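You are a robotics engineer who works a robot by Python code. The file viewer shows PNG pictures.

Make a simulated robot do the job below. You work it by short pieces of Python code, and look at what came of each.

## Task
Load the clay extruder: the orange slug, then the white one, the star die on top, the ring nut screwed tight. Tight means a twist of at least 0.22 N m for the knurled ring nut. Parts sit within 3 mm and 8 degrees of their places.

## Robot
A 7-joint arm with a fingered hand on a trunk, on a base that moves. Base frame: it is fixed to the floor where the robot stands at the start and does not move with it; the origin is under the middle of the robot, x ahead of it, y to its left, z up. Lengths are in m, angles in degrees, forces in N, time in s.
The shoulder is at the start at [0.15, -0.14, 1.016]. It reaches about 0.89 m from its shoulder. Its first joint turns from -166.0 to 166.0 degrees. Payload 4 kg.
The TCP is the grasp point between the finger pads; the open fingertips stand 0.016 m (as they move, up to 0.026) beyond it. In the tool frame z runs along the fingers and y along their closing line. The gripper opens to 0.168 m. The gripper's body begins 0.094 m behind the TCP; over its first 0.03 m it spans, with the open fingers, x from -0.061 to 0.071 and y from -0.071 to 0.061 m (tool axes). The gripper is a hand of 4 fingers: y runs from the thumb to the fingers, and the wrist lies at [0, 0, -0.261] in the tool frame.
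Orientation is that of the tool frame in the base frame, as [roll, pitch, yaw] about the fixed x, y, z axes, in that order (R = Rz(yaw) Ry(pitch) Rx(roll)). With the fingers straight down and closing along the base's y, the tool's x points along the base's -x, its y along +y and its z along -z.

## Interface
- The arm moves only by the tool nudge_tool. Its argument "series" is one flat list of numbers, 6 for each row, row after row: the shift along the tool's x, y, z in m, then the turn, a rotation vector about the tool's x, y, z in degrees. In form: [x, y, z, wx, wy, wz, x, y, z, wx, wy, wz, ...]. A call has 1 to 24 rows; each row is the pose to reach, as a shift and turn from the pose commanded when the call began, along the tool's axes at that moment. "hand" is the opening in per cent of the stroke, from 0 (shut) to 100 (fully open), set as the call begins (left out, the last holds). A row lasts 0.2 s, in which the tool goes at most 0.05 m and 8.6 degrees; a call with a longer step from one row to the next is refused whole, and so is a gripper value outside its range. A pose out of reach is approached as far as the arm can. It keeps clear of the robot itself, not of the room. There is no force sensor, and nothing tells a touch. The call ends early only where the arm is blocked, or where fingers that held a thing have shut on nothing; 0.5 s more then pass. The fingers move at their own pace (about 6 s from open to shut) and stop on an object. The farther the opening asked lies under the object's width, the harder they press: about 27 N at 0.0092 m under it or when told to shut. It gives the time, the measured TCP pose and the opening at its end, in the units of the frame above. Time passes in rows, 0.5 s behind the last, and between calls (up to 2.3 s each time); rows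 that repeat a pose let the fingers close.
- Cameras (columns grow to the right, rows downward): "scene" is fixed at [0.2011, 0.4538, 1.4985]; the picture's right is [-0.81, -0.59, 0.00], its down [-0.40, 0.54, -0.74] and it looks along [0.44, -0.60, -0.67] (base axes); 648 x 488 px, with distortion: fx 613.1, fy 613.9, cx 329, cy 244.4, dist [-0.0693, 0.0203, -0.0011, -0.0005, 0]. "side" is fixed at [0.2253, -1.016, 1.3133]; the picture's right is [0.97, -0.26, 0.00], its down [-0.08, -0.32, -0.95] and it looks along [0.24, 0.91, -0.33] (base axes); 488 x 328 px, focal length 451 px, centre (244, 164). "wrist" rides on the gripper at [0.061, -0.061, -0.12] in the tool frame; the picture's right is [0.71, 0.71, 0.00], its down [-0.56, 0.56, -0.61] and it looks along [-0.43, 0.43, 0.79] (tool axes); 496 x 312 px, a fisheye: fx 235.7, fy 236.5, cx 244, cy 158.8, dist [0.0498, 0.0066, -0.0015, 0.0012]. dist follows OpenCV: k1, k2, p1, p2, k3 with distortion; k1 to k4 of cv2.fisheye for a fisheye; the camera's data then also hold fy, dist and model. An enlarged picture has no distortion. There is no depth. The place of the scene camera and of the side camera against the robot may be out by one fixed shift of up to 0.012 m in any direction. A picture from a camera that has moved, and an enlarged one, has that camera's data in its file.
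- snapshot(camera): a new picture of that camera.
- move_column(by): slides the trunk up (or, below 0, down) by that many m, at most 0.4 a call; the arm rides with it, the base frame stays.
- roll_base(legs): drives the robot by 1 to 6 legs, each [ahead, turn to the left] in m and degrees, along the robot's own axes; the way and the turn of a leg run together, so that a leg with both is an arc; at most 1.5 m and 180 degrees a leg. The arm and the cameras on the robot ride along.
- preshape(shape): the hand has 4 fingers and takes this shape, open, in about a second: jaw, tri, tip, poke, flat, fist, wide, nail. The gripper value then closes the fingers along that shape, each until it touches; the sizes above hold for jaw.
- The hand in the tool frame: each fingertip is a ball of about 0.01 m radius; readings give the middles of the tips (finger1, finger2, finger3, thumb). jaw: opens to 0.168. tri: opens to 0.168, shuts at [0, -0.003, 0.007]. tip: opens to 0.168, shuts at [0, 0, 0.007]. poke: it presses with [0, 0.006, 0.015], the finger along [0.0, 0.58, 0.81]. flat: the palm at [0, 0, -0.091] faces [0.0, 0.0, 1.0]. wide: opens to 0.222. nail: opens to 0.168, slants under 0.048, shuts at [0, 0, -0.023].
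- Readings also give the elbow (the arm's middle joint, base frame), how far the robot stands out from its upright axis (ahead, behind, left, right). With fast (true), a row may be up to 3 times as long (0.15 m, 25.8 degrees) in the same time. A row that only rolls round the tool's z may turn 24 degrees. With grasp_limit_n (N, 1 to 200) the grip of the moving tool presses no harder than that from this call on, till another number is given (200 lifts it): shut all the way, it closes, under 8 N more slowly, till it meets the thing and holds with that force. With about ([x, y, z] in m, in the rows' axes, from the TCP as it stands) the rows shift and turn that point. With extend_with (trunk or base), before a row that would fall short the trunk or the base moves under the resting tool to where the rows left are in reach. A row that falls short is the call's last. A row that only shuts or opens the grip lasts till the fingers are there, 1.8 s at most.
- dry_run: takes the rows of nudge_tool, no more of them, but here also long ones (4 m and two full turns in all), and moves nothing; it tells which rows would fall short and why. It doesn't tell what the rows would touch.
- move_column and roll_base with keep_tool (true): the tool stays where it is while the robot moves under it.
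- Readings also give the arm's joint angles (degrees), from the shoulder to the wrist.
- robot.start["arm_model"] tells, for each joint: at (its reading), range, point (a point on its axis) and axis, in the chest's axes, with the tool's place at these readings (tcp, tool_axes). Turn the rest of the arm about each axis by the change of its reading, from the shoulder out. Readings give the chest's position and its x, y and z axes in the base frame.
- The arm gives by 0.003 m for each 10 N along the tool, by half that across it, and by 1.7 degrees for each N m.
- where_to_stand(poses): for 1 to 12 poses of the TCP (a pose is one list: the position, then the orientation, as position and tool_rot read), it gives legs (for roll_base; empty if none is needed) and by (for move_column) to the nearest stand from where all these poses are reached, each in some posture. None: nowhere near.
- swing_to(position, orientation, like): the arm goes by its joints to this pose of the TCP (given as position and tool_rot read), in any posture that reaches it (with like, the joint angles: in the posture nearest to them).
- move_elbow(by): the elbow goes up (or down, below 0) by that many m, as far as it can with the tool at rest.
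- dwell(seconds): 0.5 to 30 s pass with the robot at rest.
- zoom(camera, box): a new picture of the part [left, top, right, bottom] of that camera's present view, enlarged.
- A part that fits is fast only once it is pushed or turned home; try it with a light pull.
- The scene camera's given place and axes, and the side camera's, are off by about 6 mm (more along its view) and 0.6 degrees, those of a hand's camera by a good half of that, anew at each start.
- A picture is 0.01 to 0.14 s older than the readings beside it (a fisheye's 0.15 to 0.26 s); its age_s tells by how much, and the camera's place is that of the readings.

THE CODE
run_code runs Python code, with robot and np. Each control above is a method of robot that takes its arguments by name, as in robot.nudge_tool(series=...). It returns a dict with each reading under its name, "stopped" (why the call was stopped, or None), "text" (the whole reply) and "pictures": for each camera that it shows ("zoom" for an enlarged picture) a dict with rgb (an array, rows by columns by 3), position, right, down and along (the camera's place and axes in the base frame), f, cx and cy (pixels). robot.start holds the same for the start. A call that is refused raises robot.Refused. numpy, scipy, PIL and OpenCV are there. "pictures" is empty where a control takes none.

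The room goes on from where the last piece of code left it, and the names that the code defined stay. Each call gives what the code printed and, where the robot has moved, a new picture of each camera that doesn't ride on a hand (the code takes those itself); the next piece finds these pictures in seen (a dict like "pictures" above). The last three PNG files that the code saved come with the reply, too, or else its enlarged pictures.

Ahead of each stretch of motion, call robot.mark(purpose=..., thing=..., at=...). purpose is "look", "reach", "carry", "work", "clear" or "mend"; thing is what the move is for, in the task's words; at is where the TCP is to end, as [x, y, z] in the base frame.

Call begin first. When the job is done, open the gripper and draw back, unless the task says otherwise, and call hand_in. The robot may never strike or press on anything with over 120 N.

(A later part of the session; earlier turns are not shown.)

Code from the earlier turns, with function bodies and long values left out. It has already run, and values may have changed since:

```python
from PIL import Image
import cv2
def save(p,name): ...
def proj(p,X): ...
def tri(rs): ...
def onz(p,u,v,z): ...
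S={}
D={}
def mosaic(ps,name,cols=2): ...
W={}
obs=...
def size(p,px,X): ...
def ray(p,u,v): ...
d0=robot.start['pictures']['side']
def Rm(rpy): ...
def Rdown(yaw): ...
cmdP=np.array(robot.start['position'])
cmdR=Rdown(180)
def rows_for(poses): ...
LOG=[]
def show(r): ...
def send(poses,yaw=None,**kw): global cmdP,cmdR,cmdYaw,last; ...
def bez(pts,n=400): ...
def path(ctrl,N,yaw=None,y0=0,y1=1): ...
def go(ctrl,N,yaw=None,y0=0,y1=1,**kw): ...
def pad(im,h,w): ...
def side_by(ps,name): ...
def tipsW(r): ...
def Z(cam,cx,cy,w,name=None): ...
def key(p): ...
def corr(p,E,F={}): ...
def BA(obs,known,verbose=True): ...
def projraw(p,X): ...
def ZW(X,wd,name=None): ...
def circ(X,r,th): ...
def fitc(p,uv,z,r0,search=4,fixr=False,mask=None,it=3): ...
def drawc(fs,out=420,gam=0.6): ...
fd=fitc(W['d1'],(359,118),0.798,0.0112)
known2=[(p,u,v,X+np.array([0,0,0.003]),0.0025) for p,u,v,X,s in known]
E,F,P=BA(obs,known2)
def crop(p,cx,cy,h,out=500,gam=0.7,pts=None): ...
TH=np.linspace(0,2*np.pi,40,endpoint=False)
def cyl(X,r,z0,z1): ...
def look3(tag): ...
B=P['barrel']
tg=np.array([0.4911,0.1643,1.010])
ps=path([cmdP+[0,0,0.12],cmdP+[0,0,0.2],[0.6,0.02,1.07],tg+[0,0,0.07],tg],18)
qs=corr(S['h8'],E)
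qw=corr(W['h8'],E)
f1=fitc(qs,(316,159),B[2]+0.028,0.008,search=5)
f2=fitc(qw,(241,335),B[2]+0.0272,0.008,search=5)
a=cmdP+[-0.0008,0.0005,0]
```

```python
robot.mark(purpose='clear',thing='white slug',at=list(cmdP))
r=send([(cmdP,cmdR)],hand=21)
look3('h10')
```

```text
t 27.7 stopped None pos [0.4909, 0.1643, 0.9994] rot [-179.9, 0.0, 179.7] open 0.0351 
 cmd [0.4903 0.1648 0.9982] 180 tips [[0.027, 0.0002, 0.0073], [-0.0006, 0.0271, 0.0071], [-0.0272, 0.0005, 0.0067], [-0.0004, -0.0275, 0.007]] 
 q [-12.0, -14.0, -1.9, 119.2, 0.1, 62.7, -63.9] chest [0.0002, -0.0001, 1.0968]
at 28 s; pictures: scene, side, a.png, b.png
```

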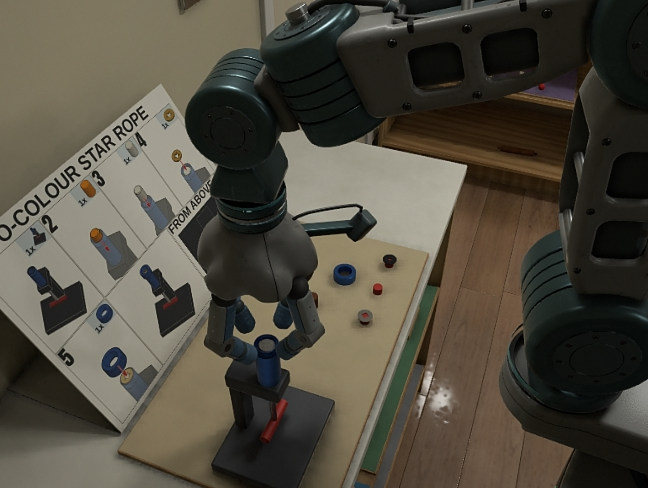

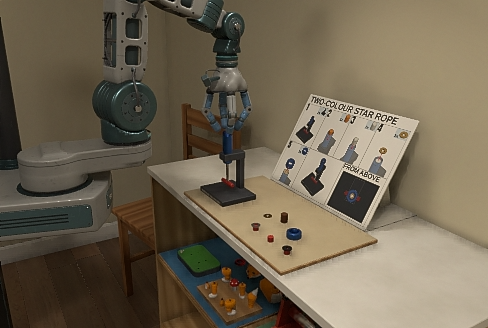

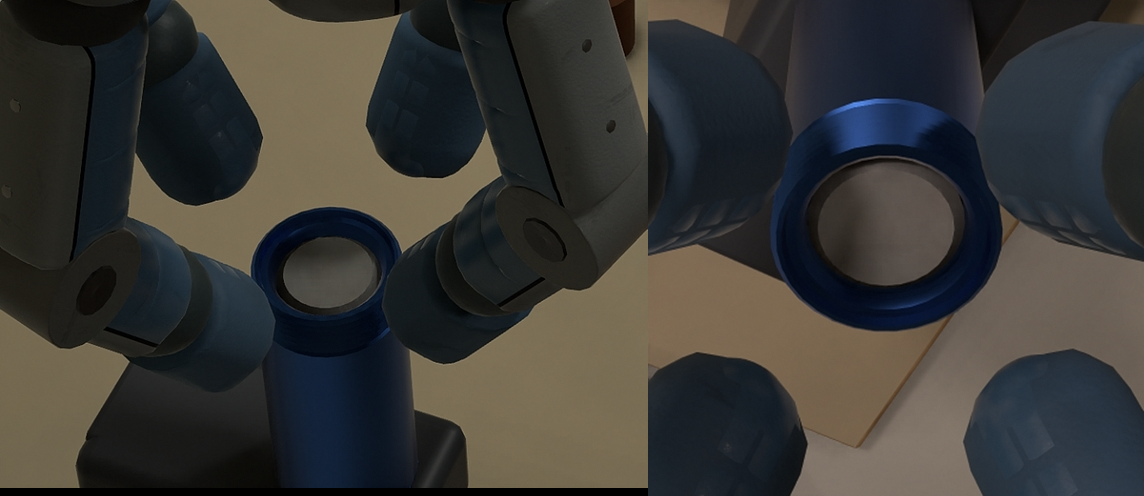

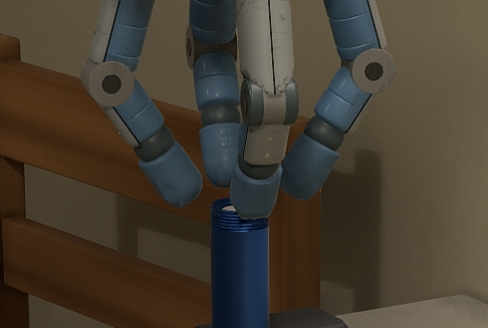

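```python
f=fitc(W['h10'],(239,237),0.9836,0.0129,search=5);print(f['uv'],f['r'],f['med']);obs['barrel'].append((W['h10'],*f['uv']))
E,F,P=BA(obs,known2);B=P['barrel']
def rect(q,O,ex,ey,h,out=400,gam=0.6):
    s=(np.arange(out)+.5)/out*2*h-h;gx,gy=np.meshgrid(s,-s)
    X=np.array(O)+gx.reshape(-1,1)*np.array(ex)+gy.reshape(-1,1)*np.array(ey)
    uv=(proj(q,X)-.5).astype(np.float32).reshape(out,out,2)
    return cv2.remap((255*(q['rgb']/255.)**gam).astype(np.uint8),uv[...,0],uv[...,1],cv2.INTER_CUBIC)
def top(p,O,h,**k): return rect(corr(p,E,F),O,[1,0,0],[0,1,0],h,**k)
D['sheet']=Z('side',352,195,60);S['sheet']=Z('scene',217,235,108)
BL,BR,TR=np.array([0.664,0.278,0.794]),np.array([0.777,-0.123,0.791]),np.array([0.919,-0.084,1.051])
ex=(BR-BL)/np.linalg.norm(BR-BL);ey=(TR-BR)-((TR-BR)@ex)*ex;ey/=np.linalg.norm(ey);n=np.cross(ex,ey)
o,d=ray(d0,352,196);O=o+d*((BR-o)@n)/(d@n)
mosaic([top(W['d1'],P['die'],0.016),top(S['d'],P['die'],0.016),rect(D['sheet'],O,ex,ey,0.03),top(S['b'],B,0.016),top(W['h10'],B,0.016),top(W['b1'],B+[0.02,0,-0.058],0.05)],'a.png',3)
Z('side',268,216,40,'b.png')
```

```text
[238.41159972 238.05992312] 0.013331774317769012 0.4579727448256023
chi2 81.19179000505551 77
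scene [ 3.1  7.9 -0.3] [ 0.23  0.03 -0.41]
side [1.4 5.7 8.3] [-0.02 -0.16 -0.55]
wrist [ 0.1 -1.2  1.9] [-0.07  0.26  0.07]
orange [0.6861 0.0661 0.8172] [0.8 0.8 1.1]
white [ 0.6966 -0.1086  0.8173] [0.7 0.8 1. ]
brown [ 0.5915 -0.0395  0.8176] [0.7 0.8 0.9]
die [0.5616 0.0036 0.7959] [0.7 0.8 1. ]
nut [ 0.5877 -0.1195  0.8087] [0.7 0.8 1. ]
sq [ 0.5102 -0.0628  0.8078] [0.7 0.9 0.9]
peg [ 0.5281 -0.125   0.8057] [0.7 0.9 1. ]
barrel [0.4906 0.1654 0.9831] [0.7 0.8 0.9]
held [0.5248 0.1629 1.0362] [0.8 0.8 0.9]
at 28 s; pictures: a.png, b.png
```

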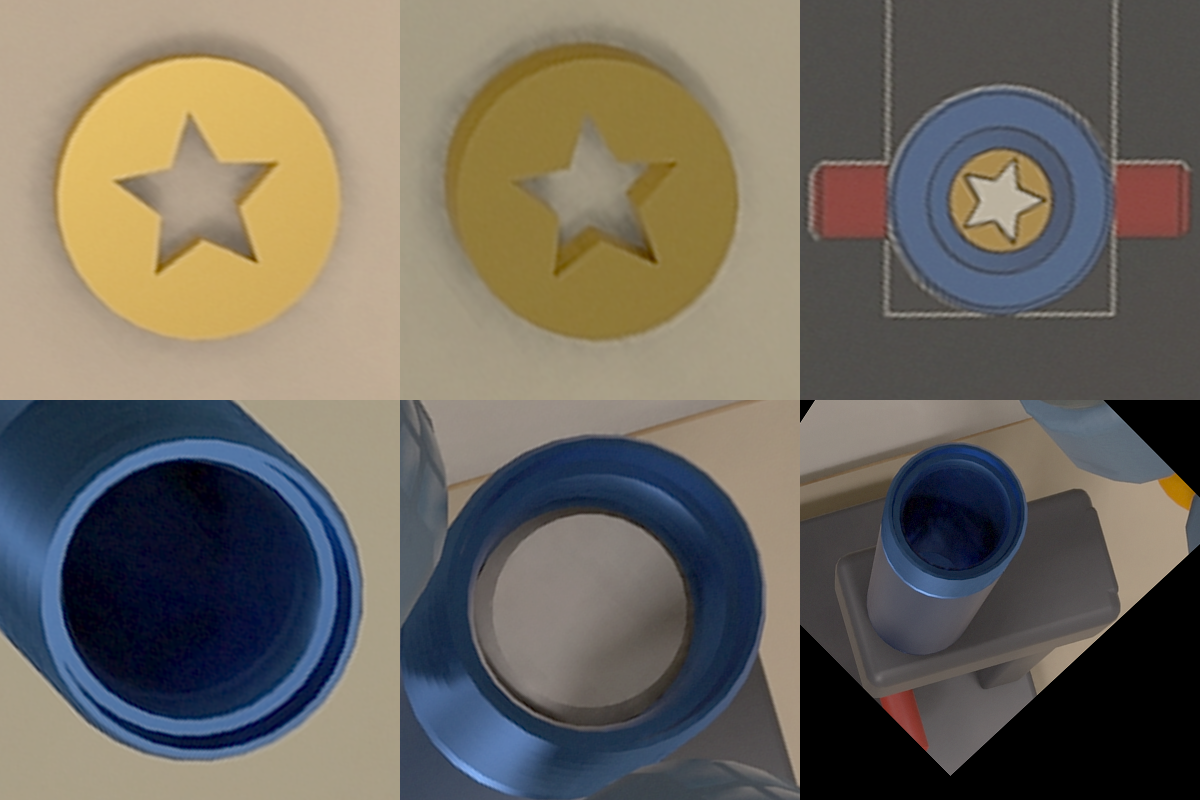

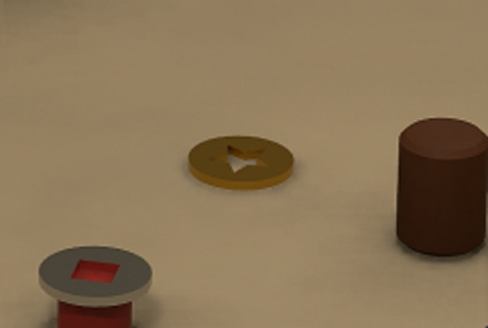

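```python
robot.mark(purpose='reach',thing='star die',at=[0.562,0.0036,0.785])
r=robot.preshape(shape='nail');show(r)
tg=np.array([0.5622,0.0036,0.835])
ps=path([cmdP+[0,0,0.08],[0.53,0.06,1.08],[0.5622,0.0036,1.04],[0.5622,0.0036,0.95],tg],22,yaw=162)
r=send(ps,yaw=162,hand=20)
w=robot.snapshot(camera='wrist')['pictures']['wrist']; save(w,'a.png')
S['n1']=Z('scene',310,310,130,'b.png');D['n1']=Z('side',268,200,100,'c.png')
```

```text
t 28.6 stopped None pos [0.4909, 0.1643, 0.9995] rot [-179.9, 0.0, 179.7] open 0.1674 
 cmd [0.4903 0.1648 0.9982] 180 tips [[0.1142, 0.0008, -0.0043], [0.0011, 0.0919, 0.0071], [-0.1152, 0.0007, -0.0046], [0.0003, -0.0921, 0.0074]] 
 q [-12.0, -14.0, -1.9, 119.2, 0.1, 62.7, -63.9] chest [0.0002, -0.0001, 1.0968]
t 33.3 stopped None pos [0.561, 0.0029, 0.835] rot [-180.0, -0.3, 162.2] open 0.0328 
 cmd [0.5622 0.0036 0.835 ] 162 tips [[0.1241, -0.0001, -0.0127], [0.0, 0.0259, -0.023], [-0.1243, 0.0006, -0.0131], [-0.0002, -0.0262, -0.024]] 
 q [4.0, -6.5, 26.3, 120.0, 0.0, 34.0, -69.8] chest [0.0002, -0.0002, 1.0968]
at 33 s; pictures: scene, side, a.png, b.png, c.png
```

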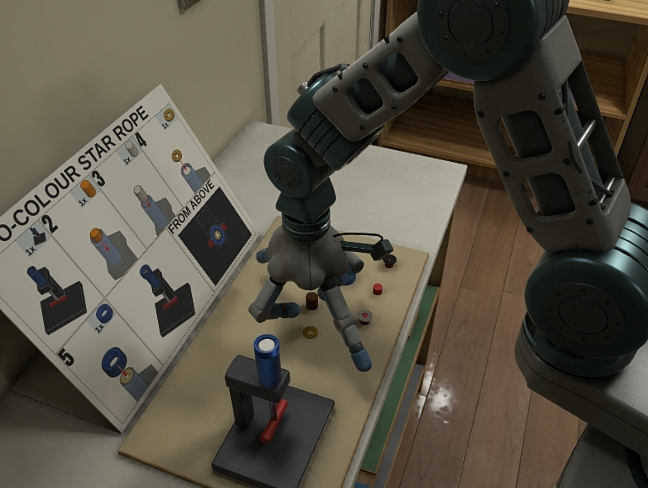

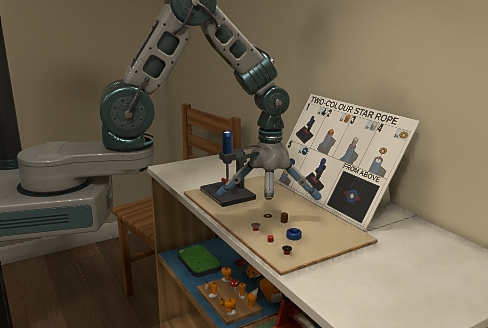

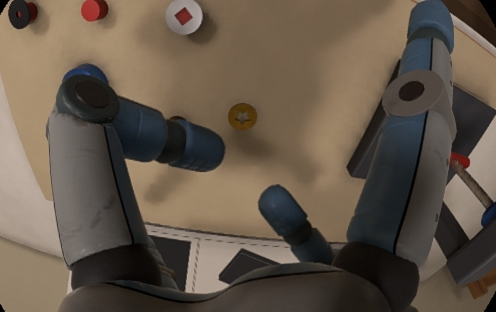

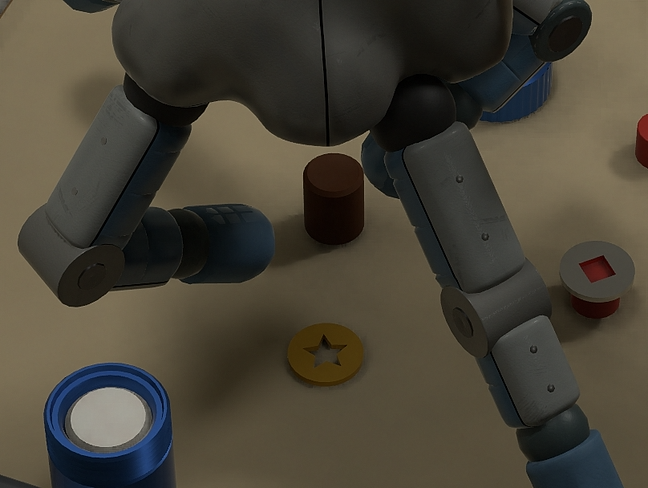

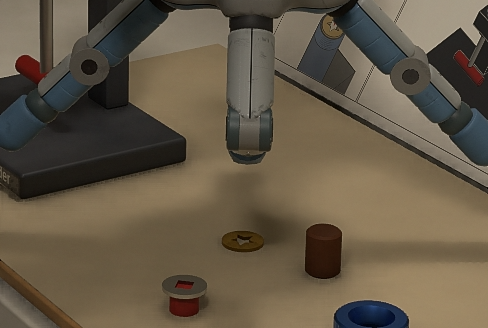

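```python
W['n1']=Z('wrist',243,160,150,'a.png');W['d2']=Z('wrist',243,117,60)
f=fitc(W['d2'],(244,244),0.796,0.0113,search=10);print(f['uv'],f['r'],f['med'])
print(onz(corr(W['d2'],E),*f['uv'],0.7959))
T=tipsW(last);print(T.round(4))
q=corr(W['n1'],E);print(proj(q,T))
D['n2']=Z('side',236,203,60);S['n2']=Z('scene',380,340,108)
side_by([crop(S['n1'],230,245,70,pts=proj(corr(S['n1'],E),T)),S['n2']],'b.png');side_by([drawc(f),D['n2']],'c.png')
```

```text
[245.940463   253.93694241] 0.011302397701937361 0.5886737353365182
[0.55927667 0.00197417 0.7959    ]
[[ 0.4429  0.0407  0.8483]
 [ 0.569   0.0275  0.858 ]
 [ 0.6796 -0.0345  0.8474]
 [ 0.5533 -0.0221  0.859 ]]
[[1038.78169586 -358.68888075]
 [ 344.95888591  365.34078204]
 [ -93.52624302  523.39817011]
 [ 128.91800927  208.65643475]]
at 33 s; pictures: a.png, b.png, c.png
```

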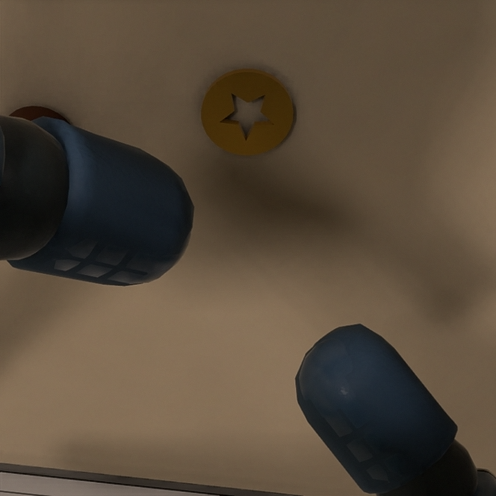

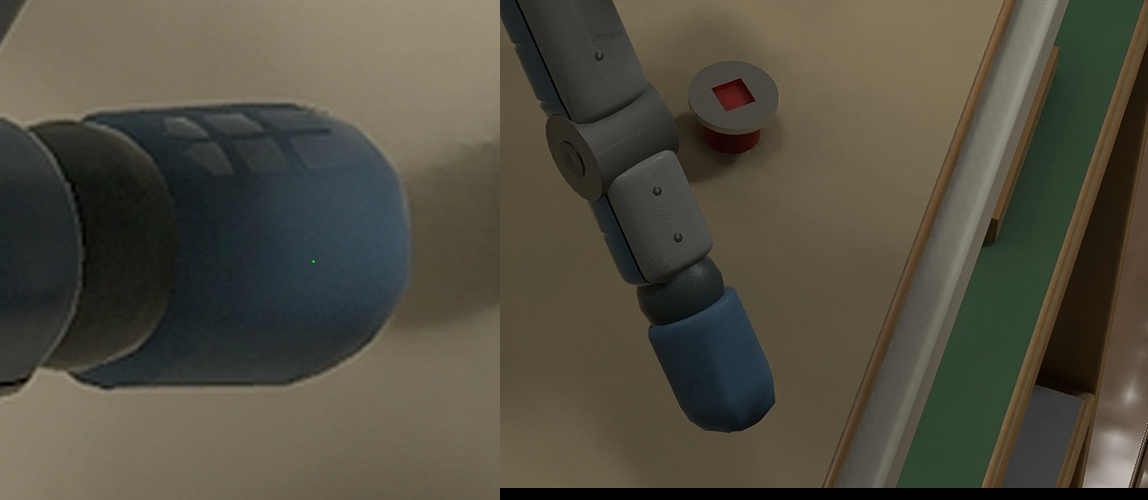

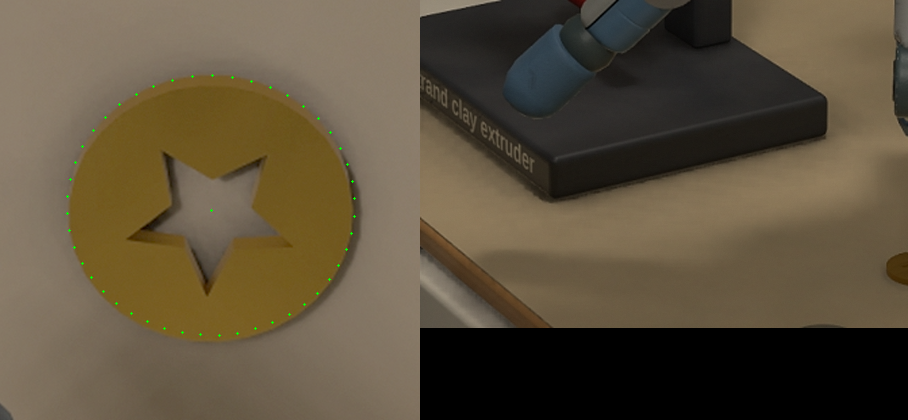

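```python
tg=np.array([0.5625,0.004,0.787])
a=cmdP.copy()
r=send([(a+(tg-a)*s,cmdR) for s in (0.1,0.32,0.58,0.78,0.9,0.96,0.99,1)],grasp_limit_n=5)
def lookd(tag):
    W[tag]=Z('wrist',243,160,110,'a.png');S[tag]=Z('scene',310,325,108,'b.png');D[tag]=Z('side',268,205,110,'c.png')
lookd('n3')
```

```text
t 35.2 stopped None pos [0.5628, 0.0029, 0.7879] rot [-180.0, -0.3, 162.2] open 0.0328 
 cmd [0.5625 0.004  0.787 ] 162 tips [[0.1241, -0.0001, -0.0127], [0.0, 0.0259, -0.023], [-0.1243, 0.0006, -0.0131], [-0.0002, -0.0262, -0.024]] 
 q [4.0, -6.6, 35.1, 118.8, 0.0, 26.4, -69.7] chest [0.0002, -0.0002, 1.0968]
at 35 s; pictures: scene, side, a.png, b.png, c.png
```

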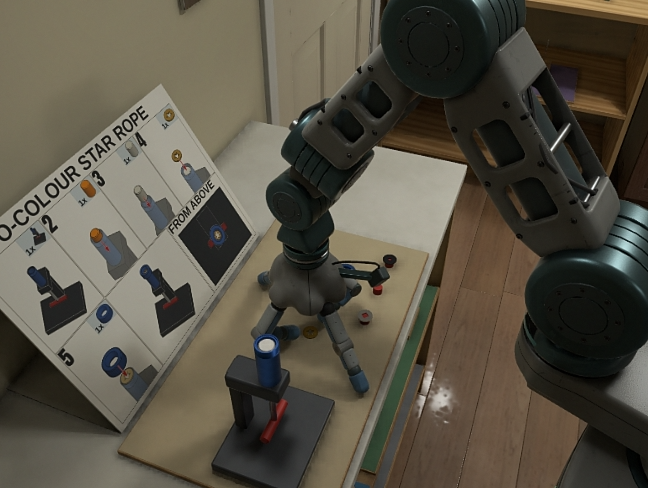

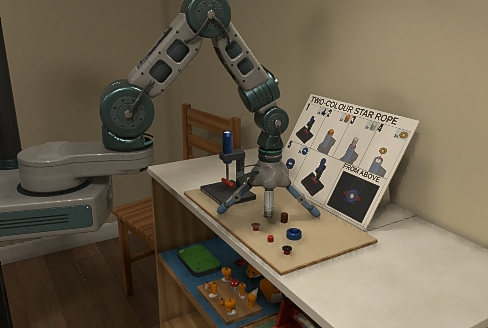

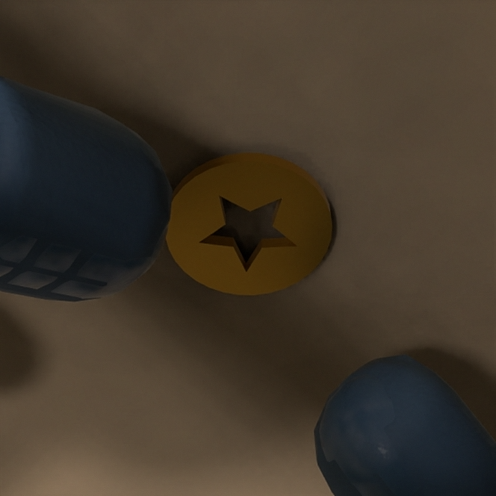

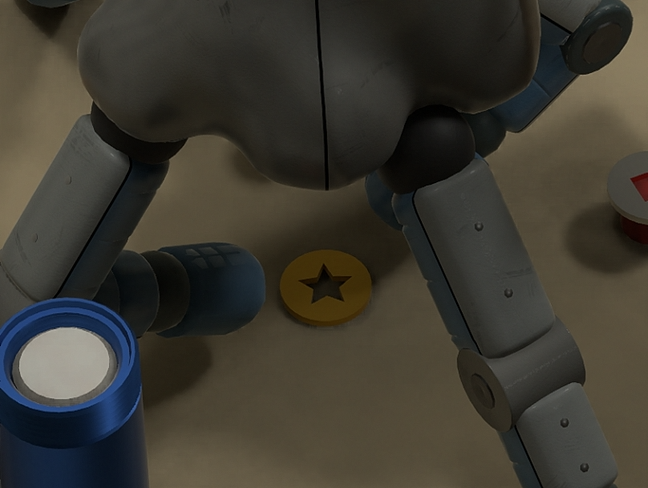

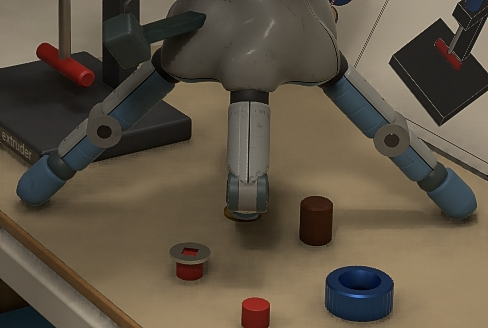

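```python
W['n3b']=Z('wrist',243,160,83)
f=fitc(W['n3b'],(249,222),0.795,0.0113,search=6,mask=[(190,20)]);print(f['uv'],f['r'],f['med']);fdie=f
obs['die'].append((W['n3b'],*f['uv']))
E,F,P=BA(obs,known2);B=P['barrel']
def intool(X,r=None):
    r=r or last
    return Rm(r['tool_rot']).T@(np.array(X)-r['position'])
q=corr(W['n3b'],E)
for z in (0.793,0.794,0.795,0.796): print(z,intool(onz(q,*f['uv'],z)).round(4), fitc(q,f['uv'],z,0.0113,search=3,mask=[(190,20)])['r'])
print(F[key(W['n3b'])])
print('r scene',fitc(corr(S['d'],E),(176,362),P['die'][2],0.0113,mask=[(-10,190)])['r'],'r w',fitc(corr(W['d1'],E,F),fd['uv'],P['die'][2],0.0113)['r'])
T=tipsW(last)
print(proj(corr(W['n3'],E),T[[1,3]]),proj(corr(D['n3'],E),T),proj(corr(D['n3'],E),P['die']))
side_by([drawc(f),Z('side',224,206,30),Z('side',314,210,30)],'a.png');Z('side',268,212,30,'b.png')
```

```text
[248.42843393 226.29000043] 0.011478076151623788 0.2332052655936412
chi2 86.90257819150564 79
scene [ 2.6  7.6 -1.6] [ 0.2   0.05 -0.43]
side [0.8 5.5 7.7] [-0.04 -0.14 -0.52]
wrist [ 0.2 -1.   2. ] [-0.04  0.3   0.11]
orange [0.6862 0.0665 0.8167] [0.8 0.8 1.1]
white [ 0.6966 -0.1084  0.8169] [0.7 0.8 1. ]
brown [ 0.5914 -0.0393  0.8172] [0.7 0.8 0.9]
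die [0.5615 0.0038 0.7953] [0.7 0.8 1. ]
nut [ 0.5876 -0.1193  0.8083] [0.7 0.8 1. ]
sq [ 0.51   -0.0626  0.8075] [0.7 0.8 0.9]
peg [ 0.5279 -0.1249  0.8054] [0.7 0.8 0.9]
barrel [0.4906 0.1658 0.9828] [0.7 0.8 0.9]
held [0.5249 0.1633 1.036 ] [0.8 0.8 0.9]
0.793 [ 0.0014  0.0009 -0.0051] 0.01145177466431184
0.794 [ 0.002   0.0004 -0.0061] 0.011349786439502598
0.795 [ 0.0025 -0.0001 -0.0071] 0.011247431150978178
0.796 [ 0.003  -0.0007 -0.0081] 0.01114626095340681
[ 0.00070397  0.00013018  0.00051671  0.00026817 -0.00090443 -0.0001375 ]
r scene 0.011253657684476755 r w 0.01128926199698583
[[372.72757214 423.19116247]
 [ 65.99099163 205.22129124]] [[ 34.93576173 195.47975537]
 [246.19801589 168.49333962]
 [458.50035634 209.21405964]
 [246.33967169 204.55925667]] [[242.56166937 210.60297273]]
at 35 s; pictures: a.png, b.png
```

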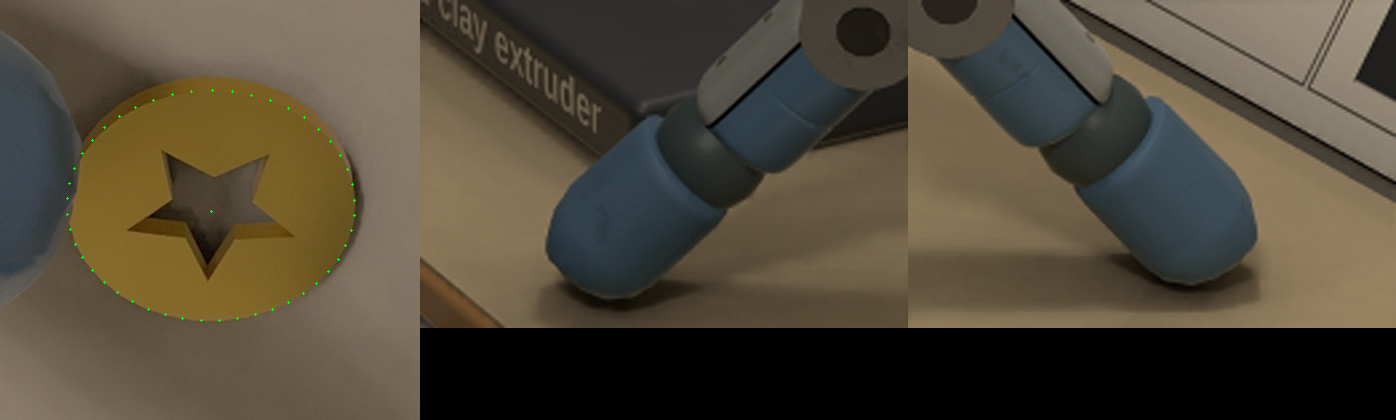

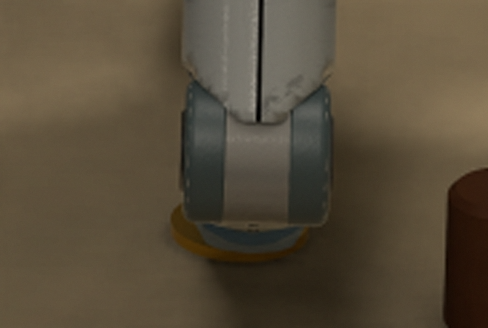

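```python
a=cmdP+cmdR@np.array([0.0022,0,0])
r=send([(a-[0,0,dz],cmdR) for dz in (0.0005,0.0025,0.0045,0.005)])
lookd('n4')
```

```text
t 36.3 stopped None pos [0.5609, 0.0039, 0.7839] rot [-179.9, 0.1, 162.3] open 0.0328 
 cmd [0.5604 0.0047 0.782 ] 162 tips [[0.1264, -0.0008, -0.0136], [0.0, 0.0259, -0.023], [-0.1246, -0.0005, -0.0128], [-0.0002, -0.0262, -0.024]] 
 q [3.9, -6.7, 35.5, 119.4, 0.1, 25.0, -69.5] chest [-0.0001, -0.0001, 1.0968]
at 36 s; pictures: scene, side, a.png, b.png, c.png
```

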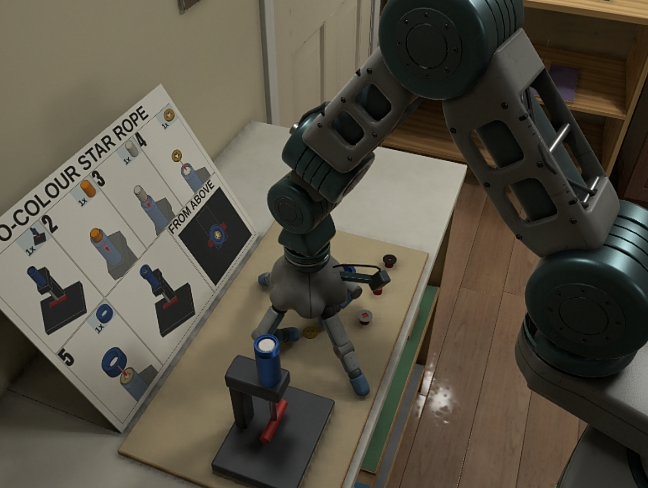

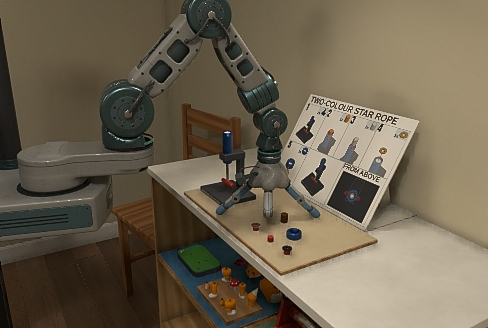

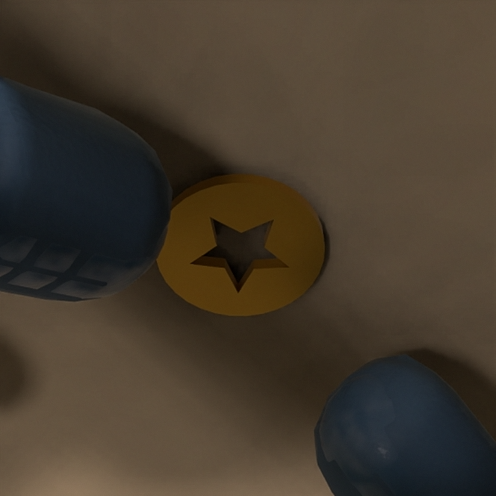

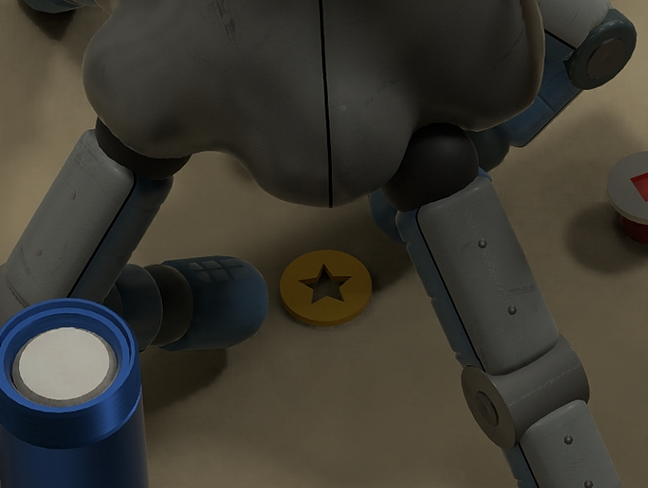

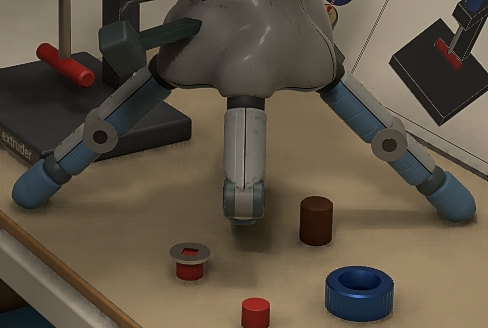

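```python
def shift(p,q,box):
    x0,y0,x1,y1=box
    a=cv2.cvtColor(p['rgb'][y0:y1,x0:x1],cv2.COLOR_RGB2GRAY).astype(np.float32);b=cv2.cvtColor(q['rgb'][y0:y1,x0:x1],cv2.COLOR_RGB2GRAY).astype(np.float32)
    M=np.eye(2,3,dtype=np.float32);c,M=cv2.findTransformECC(a,b,M,cv2.MOTION_TRANSLATION);return M[:,2].round(2),round(c,3)
print('barrel',shift(S['n3'],S['n4'],(10,320,125,420)),'die',shift(S['n3'],S['n4'],(285,250,370,325)))
a=cmdP.copy()
r=send([(a-[0,0,dz],cmdR) for dz in (0.002,0.0045,0.0058,0.006)])
lookd('n5')
print('barrel',shift(S['n3'],S['n5'],(10,320,125,420)),'die',shift(S['n3'],S['n5'],(285,250,370,325)))
```

```text
barrel (array([-0.02,  0.39], dtype=float32), 0.999) die (array([-0.05,  0.16], dtype=float32), 0.987)
t 37.6 stopped None pos [0.561, 0.0054, 0.7818] rot [179.9, -0.4, 162.2] open 0.0328 
 cmd [0.5604 0.0047 0.776 ] 162 tips [[0.1262, -0.0002, -0.0153], [0.0, 0.0259, -0.023], [-0.1272, 0.0, -0.0156], [-0.0002, -0.0262, -0.024]] 
 q [4.0, -6.7, 36.1, 119.0, -0.1, 25.2, -69.5] chest [-0.0012, -0.0004, 1.0966]
barrel (array([0.05, 0.43], dtype=float32), 0.999) die (array([-0.06,  0.16], dtype=float32), 0.976)
at 38 s; pictures: scene, side, a.png, b.png, c.png
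```

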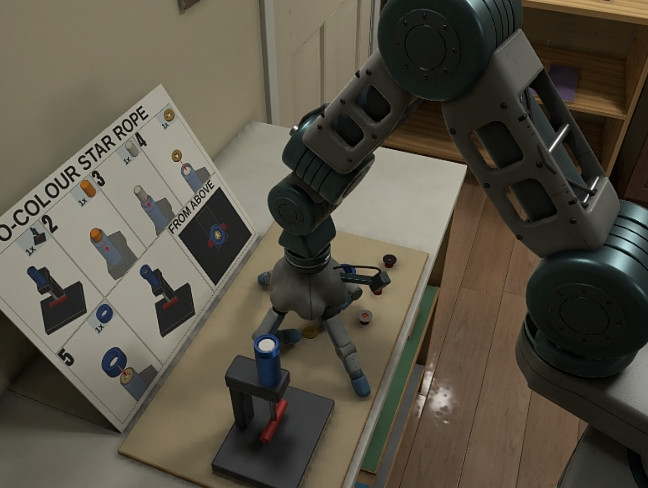

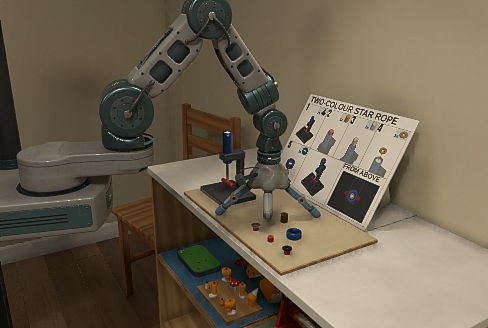

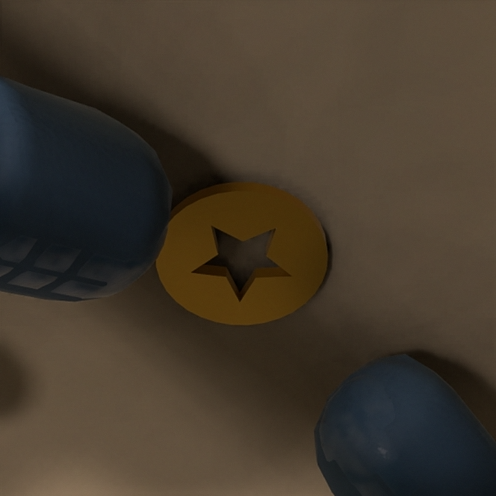

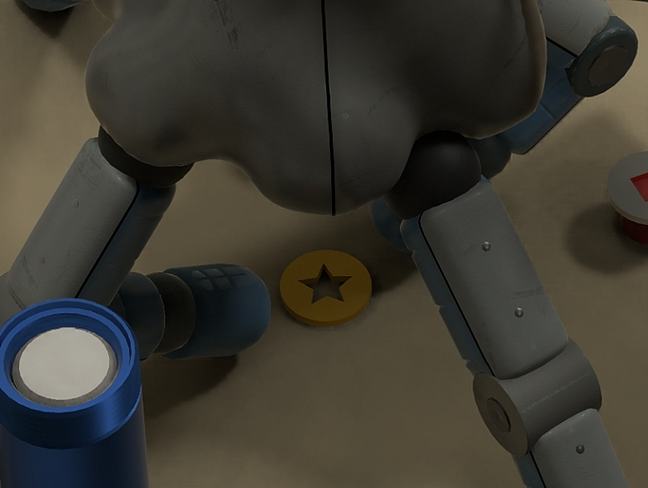

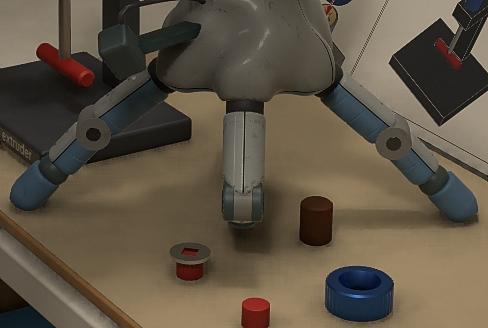

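```python
def die_tool(p,uv,mask=[(200,20)],z=0.795,search=8,R=0.01127):
    q=corr(p,E);f=fitc(q,uv,z,R,search=search,mask=mask)
    X=q['position']+(f['X']-q['position'])*R/f['r']
    return f,intool(X),X
f,t,X=die_tool(W['n5'],(242,259),mask=[(200,80)]);print(f['uv'],f['r'],f['med'],t.round(4),X.round(4),intool(f['X']).round(4))
# pinch tip against the die, by scene + wrist
qs=corr(S['n5'],E);qw=corr(W['n5'],E);T=tipsW(last)
def ball(q,X,r):
    d=X-q['position'];d/=np.linalg.norm(d);a=np.cross(d,[0,0,1]);a/=np.linalg.norm(a);b=np.cross(d,a)
    return proj(q,np.r_[X+r*(np.outer(np.cos(TH),a)+np.outer(np.sin(TH),b)),[X]])
W['n5b']=Z('wrist',243,175,140);D['n5b']=Z('side',221,207,30)
side_by([drawc(f),crop(S['n5'],260,305,100,out=420,pts=ball(qs,T[1],0.0095)),crop(W['n5b'],248,248,248,out=496,pts=np.r_[ball(corr(W['n5b'],E),T[1],0.0095),ball(corr(W['n5b'],E),T[3],0.0095)])],'a.png')
Image.fromarray(crop(D['n5b'],220,220,110,pts=ball(corr(D['n5b'],E),T[0],0.0095))).save('b.png')
```

```text
[241.86103306 261.32672415] 0.011213502000235315 0.18188312967236736 [ 0.0001 -0.0027 -0.0127] [0.5601 0.0028 0.7945] [ 0.0004 -0.003  -0.0132]
at 38 s; pictures: a.png, b.png
```

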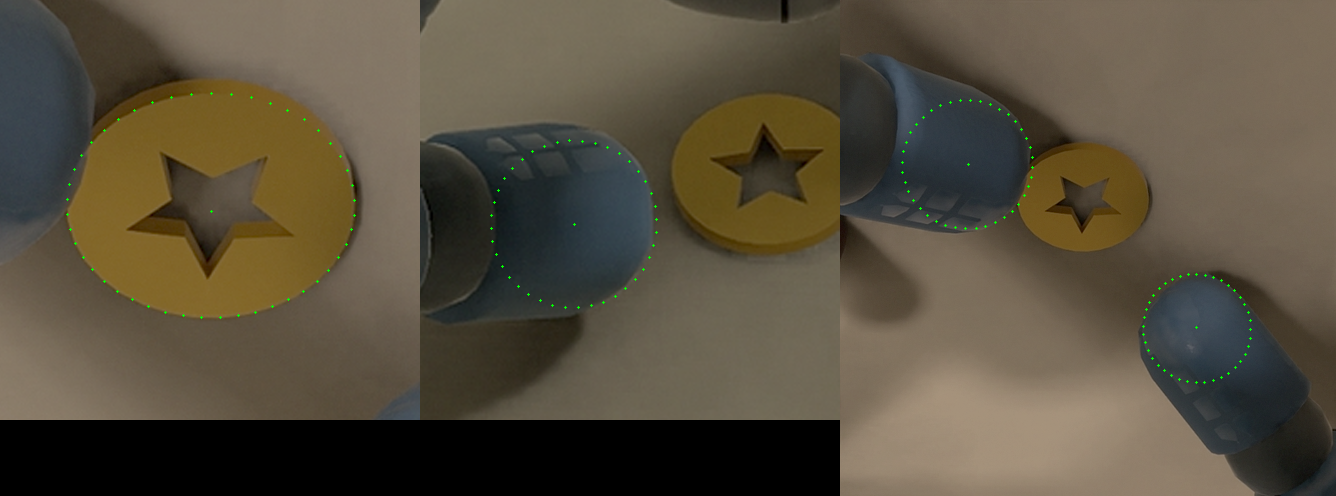

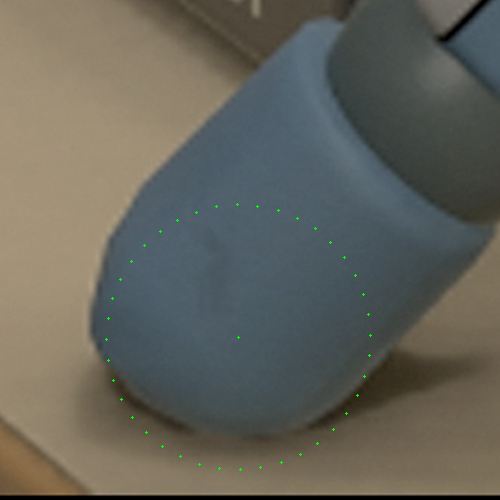

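```python
a=cmdP+cmdR@np.array([0,-0.002,0])
r=send([(a-[0,0,dz],cmdR) for dz in (0.0025,0.0055,0.0075,0.008)])
lookd('n6')
f,t,X=die_tool(W['n6'],(246,276),mask=[(200,80)],search=12);print(f['uv'],f['r'],f['med'],t.round(4),X.round(4),intool(f['X']).round(4))
```

```text
t 39.0 stopped None pos [0.5616, 0.004, 0.7805] rot [179.9, 0.3, 162.2] open 0.0328 
 cmd [0.5598 0.0028 0.768 ] 162 tips [[0.1269, -0.0002, -0.0163], [0.0, 0.0259, -0.023], [-0.1269, 0.0002, -0.0157], [-0.0002, -0.0262, -0.024]] 
 q [4.1, -6.7, 36.4, 119.0, -0.1, 24.5, -69.6] chest [-0.0021, 0.0004, 1.0948]
[241.14812822 269.62891667] 0.011199328448562423 0.2871269984195637 [ 0.0002 -0.0018 -0.0139] [0.5608 0.0023 0.7944] [ 0.0006 -0.0022 -0.0145]
at 39 s; pictures: scene, side, a.png, b.png, c.png
```

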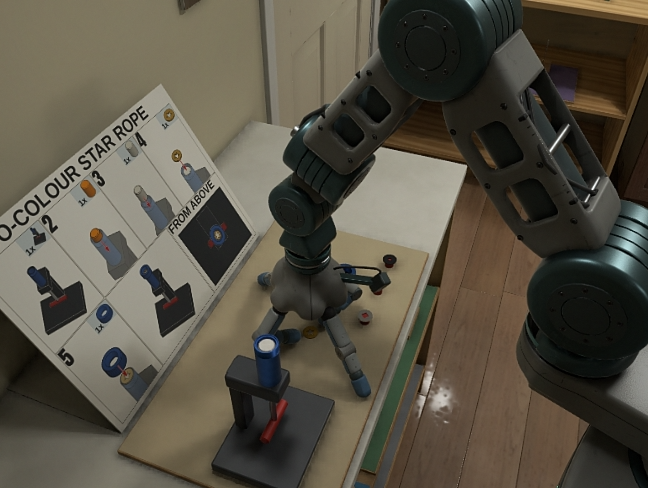

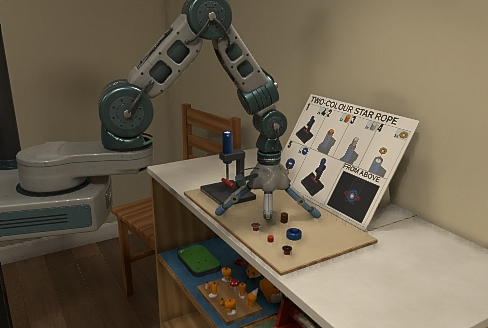

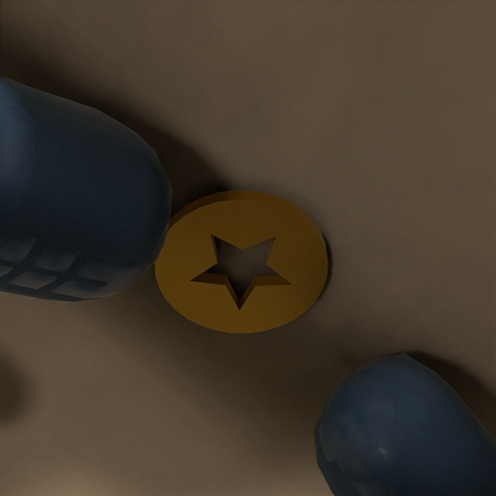

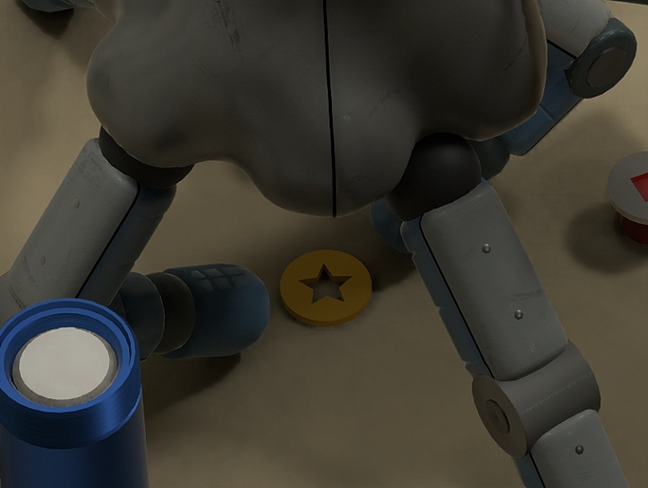

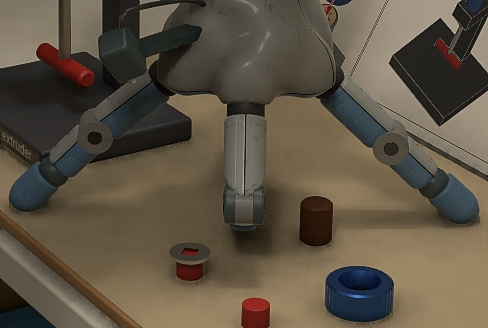

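```python
r=send([(cmdP,cmdR)],hand=0,grasp_limit_n=5)
lookd('n7')
```

```text
t 40.7 stopped None pos [0.562, 0.0038, 0.7803] rot [179.9, 0.2, 162.2] open 0.0 
 cmd [0.5598 0.0028 0.768 ] 162 tips [[0.1284, 0.0001, -0.0161], [-0.0003, 0.0079, -0.0231], [-0.1278, -0.0005, -0.0158], [-0.0004, -0.0071, -0.0231]] 
 q [4.1, -6.6, 36.5, 118.8, -0.1, 24.6, -69.6] chest [-0.0019, 0.0004, 1.0947]
at 41 s; pictures: scene, side, a.png, b.png, c.png
```

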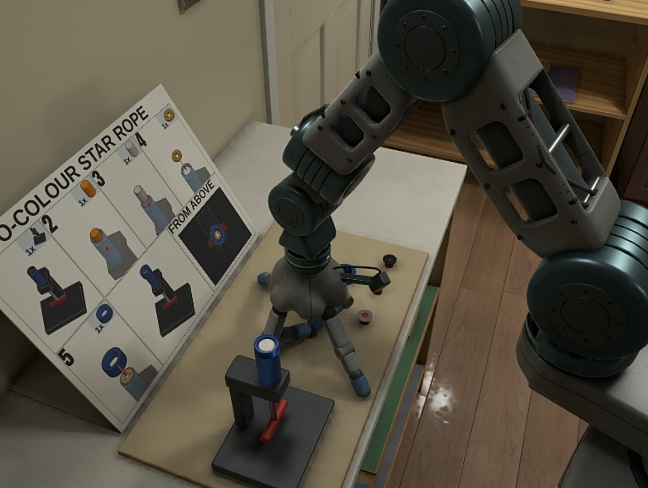

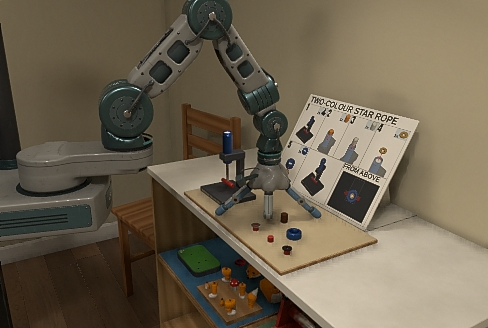

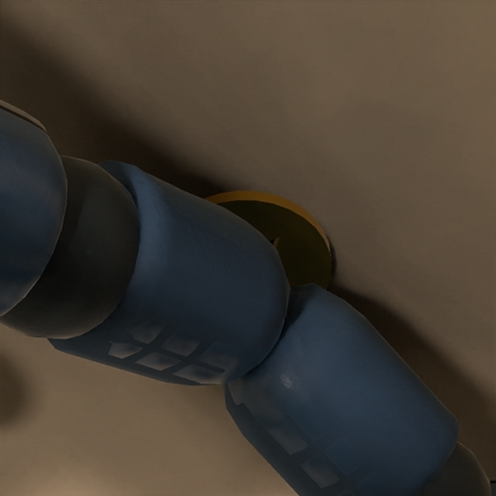

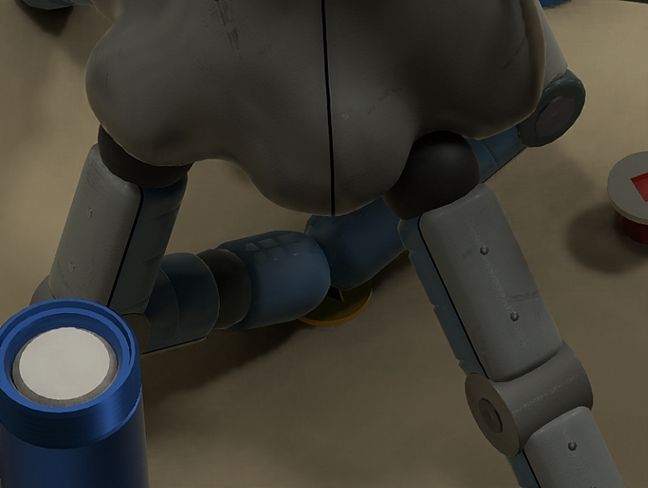

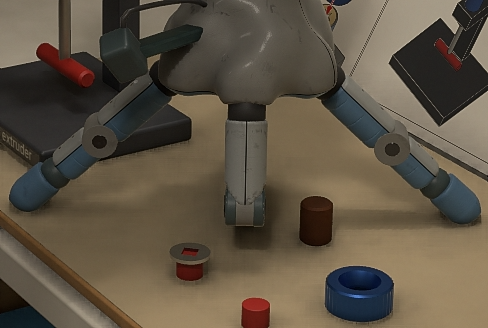

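```python
robot.mark(purpose='mend',thing='star die',at=[0.5606,0.003,0.804])
r=go([[0.5604,0.003,0.858]],6)
r=robot.preshape(shape='jaw');show(r)
a=cmdP.copy();tg=np.array([0.5606,0.003,0.807]);N=24
t=np.arange(1,N+1)/N;s=(1-np.cos(np.pi*t**2))/2
r=send([(a+(tg-a)*si,Rdown(162-4*si)) for si in s],yaw=158,hand=17,grasp_limit_n=10)
def lookd(tag):
    W[tag]=Z('wrist',243,140,100,'a.png');S[tag]=Z('scene',310,325,108,'b.png');D[tag]=Z('side',268,205,60,'c.png')
lookd('j1')
```

```text
t 42.4 stopped None pos [0.5624, 0.0014, 0.8596] rot [-179.9, 0.1, 162.1] open 0.0 
 cmd [0.5604 0.003  0.858 ] 162 tips [[0.1112, -0.0001, -0.0022], [-0.0003, 0.008, -0.0237], [-0.1109, -0.0001, -0.0025], [0.0009, -0.008, -0.0236]] 
 q [4.4, -7.0, 22.3, 120.0, 0.1, 37.7, -69.6] chest [-0.001, 0.0004, 1.096]
t 43.3 stopped None pos [0.5623, 0.0016, 0.8592] rot [-179.9, 0.1, 162.1] open 0.1679 
 cmd [0.5604 0.003  0.858 ] 162 tips [[0.0943, 0.0002, 0.0068], [-0.0004, 0.0907, 0.0081], [-0.0943, -0.0003, 0.0065], [-0.0002, -0.0916, 0.0083]] 
 q [4.4, -7.0, 22.4, 119.9, 0.1, 37.7, -69.6] chest [-0.001, 0.0005, 1.096]
t 50.7 stopped None pos [0.5617, 0.0015, 0.8081] rot [179.9, -0.2, 158.2] open 0.0286 
 cmd [0.5606 0.003  0.807 ] 158 tips [[0.0243, 0.0006, 0.0072], [0.0, 0.0239, 0.0074], [-0.0243, -0.0004, 0.0074], [0.0005, -0.0242, 0.007]] 
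 q [4.0, -6.2, 30.9, 120.2, -0.1, 29.0, -65.8] chest [-0.001, 0.0005, 1.096]
at 51 s; pictures: scene, side, a.png, b.png, c.png
```

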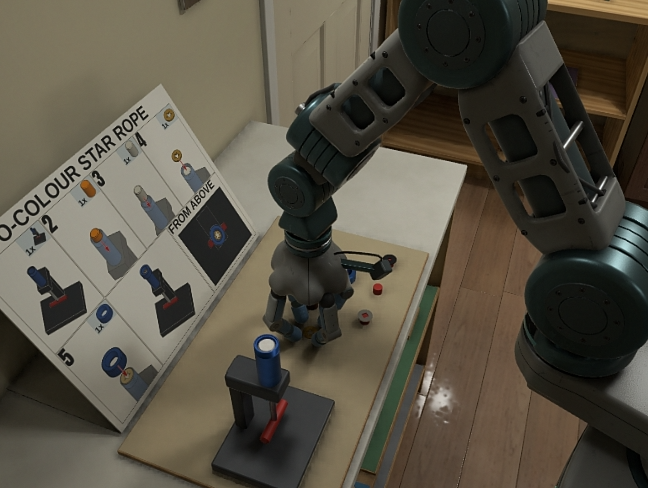

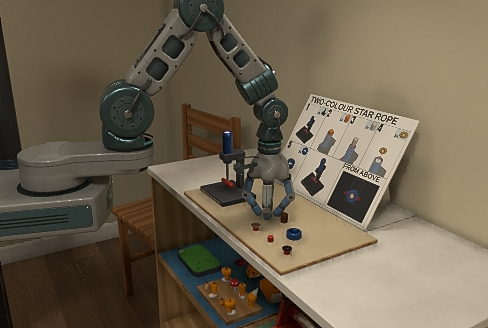

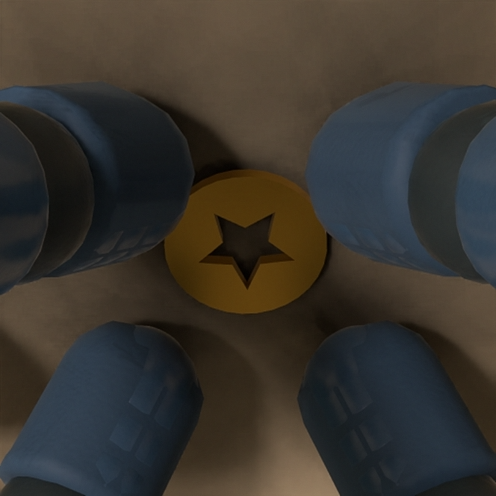

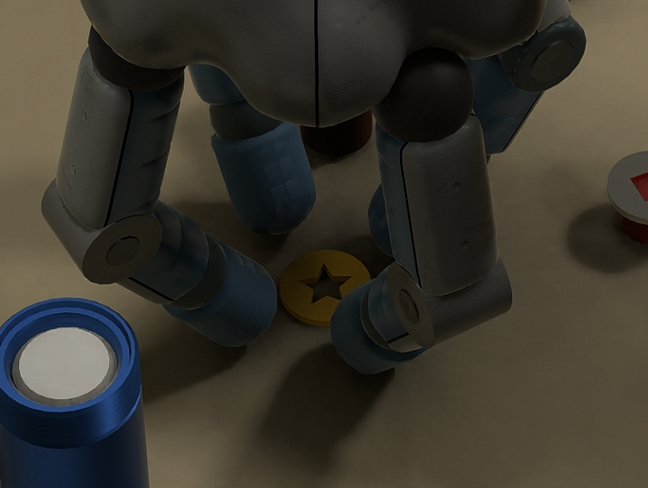

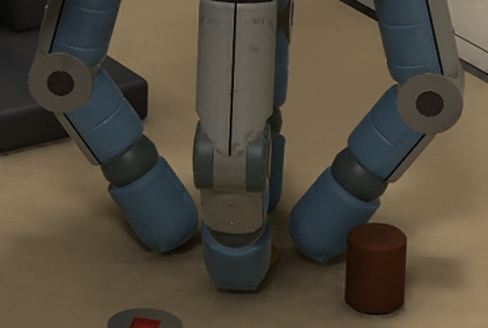

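```python
f,t,X=die_tool(W['j1'],(246,246),mask=[(180,0),(55,125)],search=4);print(f['uv'],f['r'],f['med'],t.round(4),X.round(4),intool(f['X']).round(4))
T=tipsW(last);q=corr(W['j1'],E)
side_by([drawc(f),crop(W['j1'],248,248,248,out=496,pts=np.vstack([ball(q,x,0.0095) for x in T])),crop(D['j1'],235,230,130,out=496,pts=np.vstack([ball(corr(D['j1'],E),x,0.0095) for x in T]+[proj(corr(D['j1'],E),circ(P['die'],0.0113,TH))]))],'a.png')
q=corr(W['o3'],E);print('slug in tool', (lambda r:Rm(r['tool_rot']).T@(onz(q,242,261,0.8167)-r['position']))(LOG[2][2]))
```

```text
[245.78671788 248.34394197] 0.011244974763499116 0.12133736155472913 [0.0016 0.0004 0.0134] [0.5603 0.0025 0.7947] [0.0017 0.0002 0.0131]
slug in tool [ 0.0005277   0.00253055 -0.00080442]
at 51 s; pictures: a.png
```

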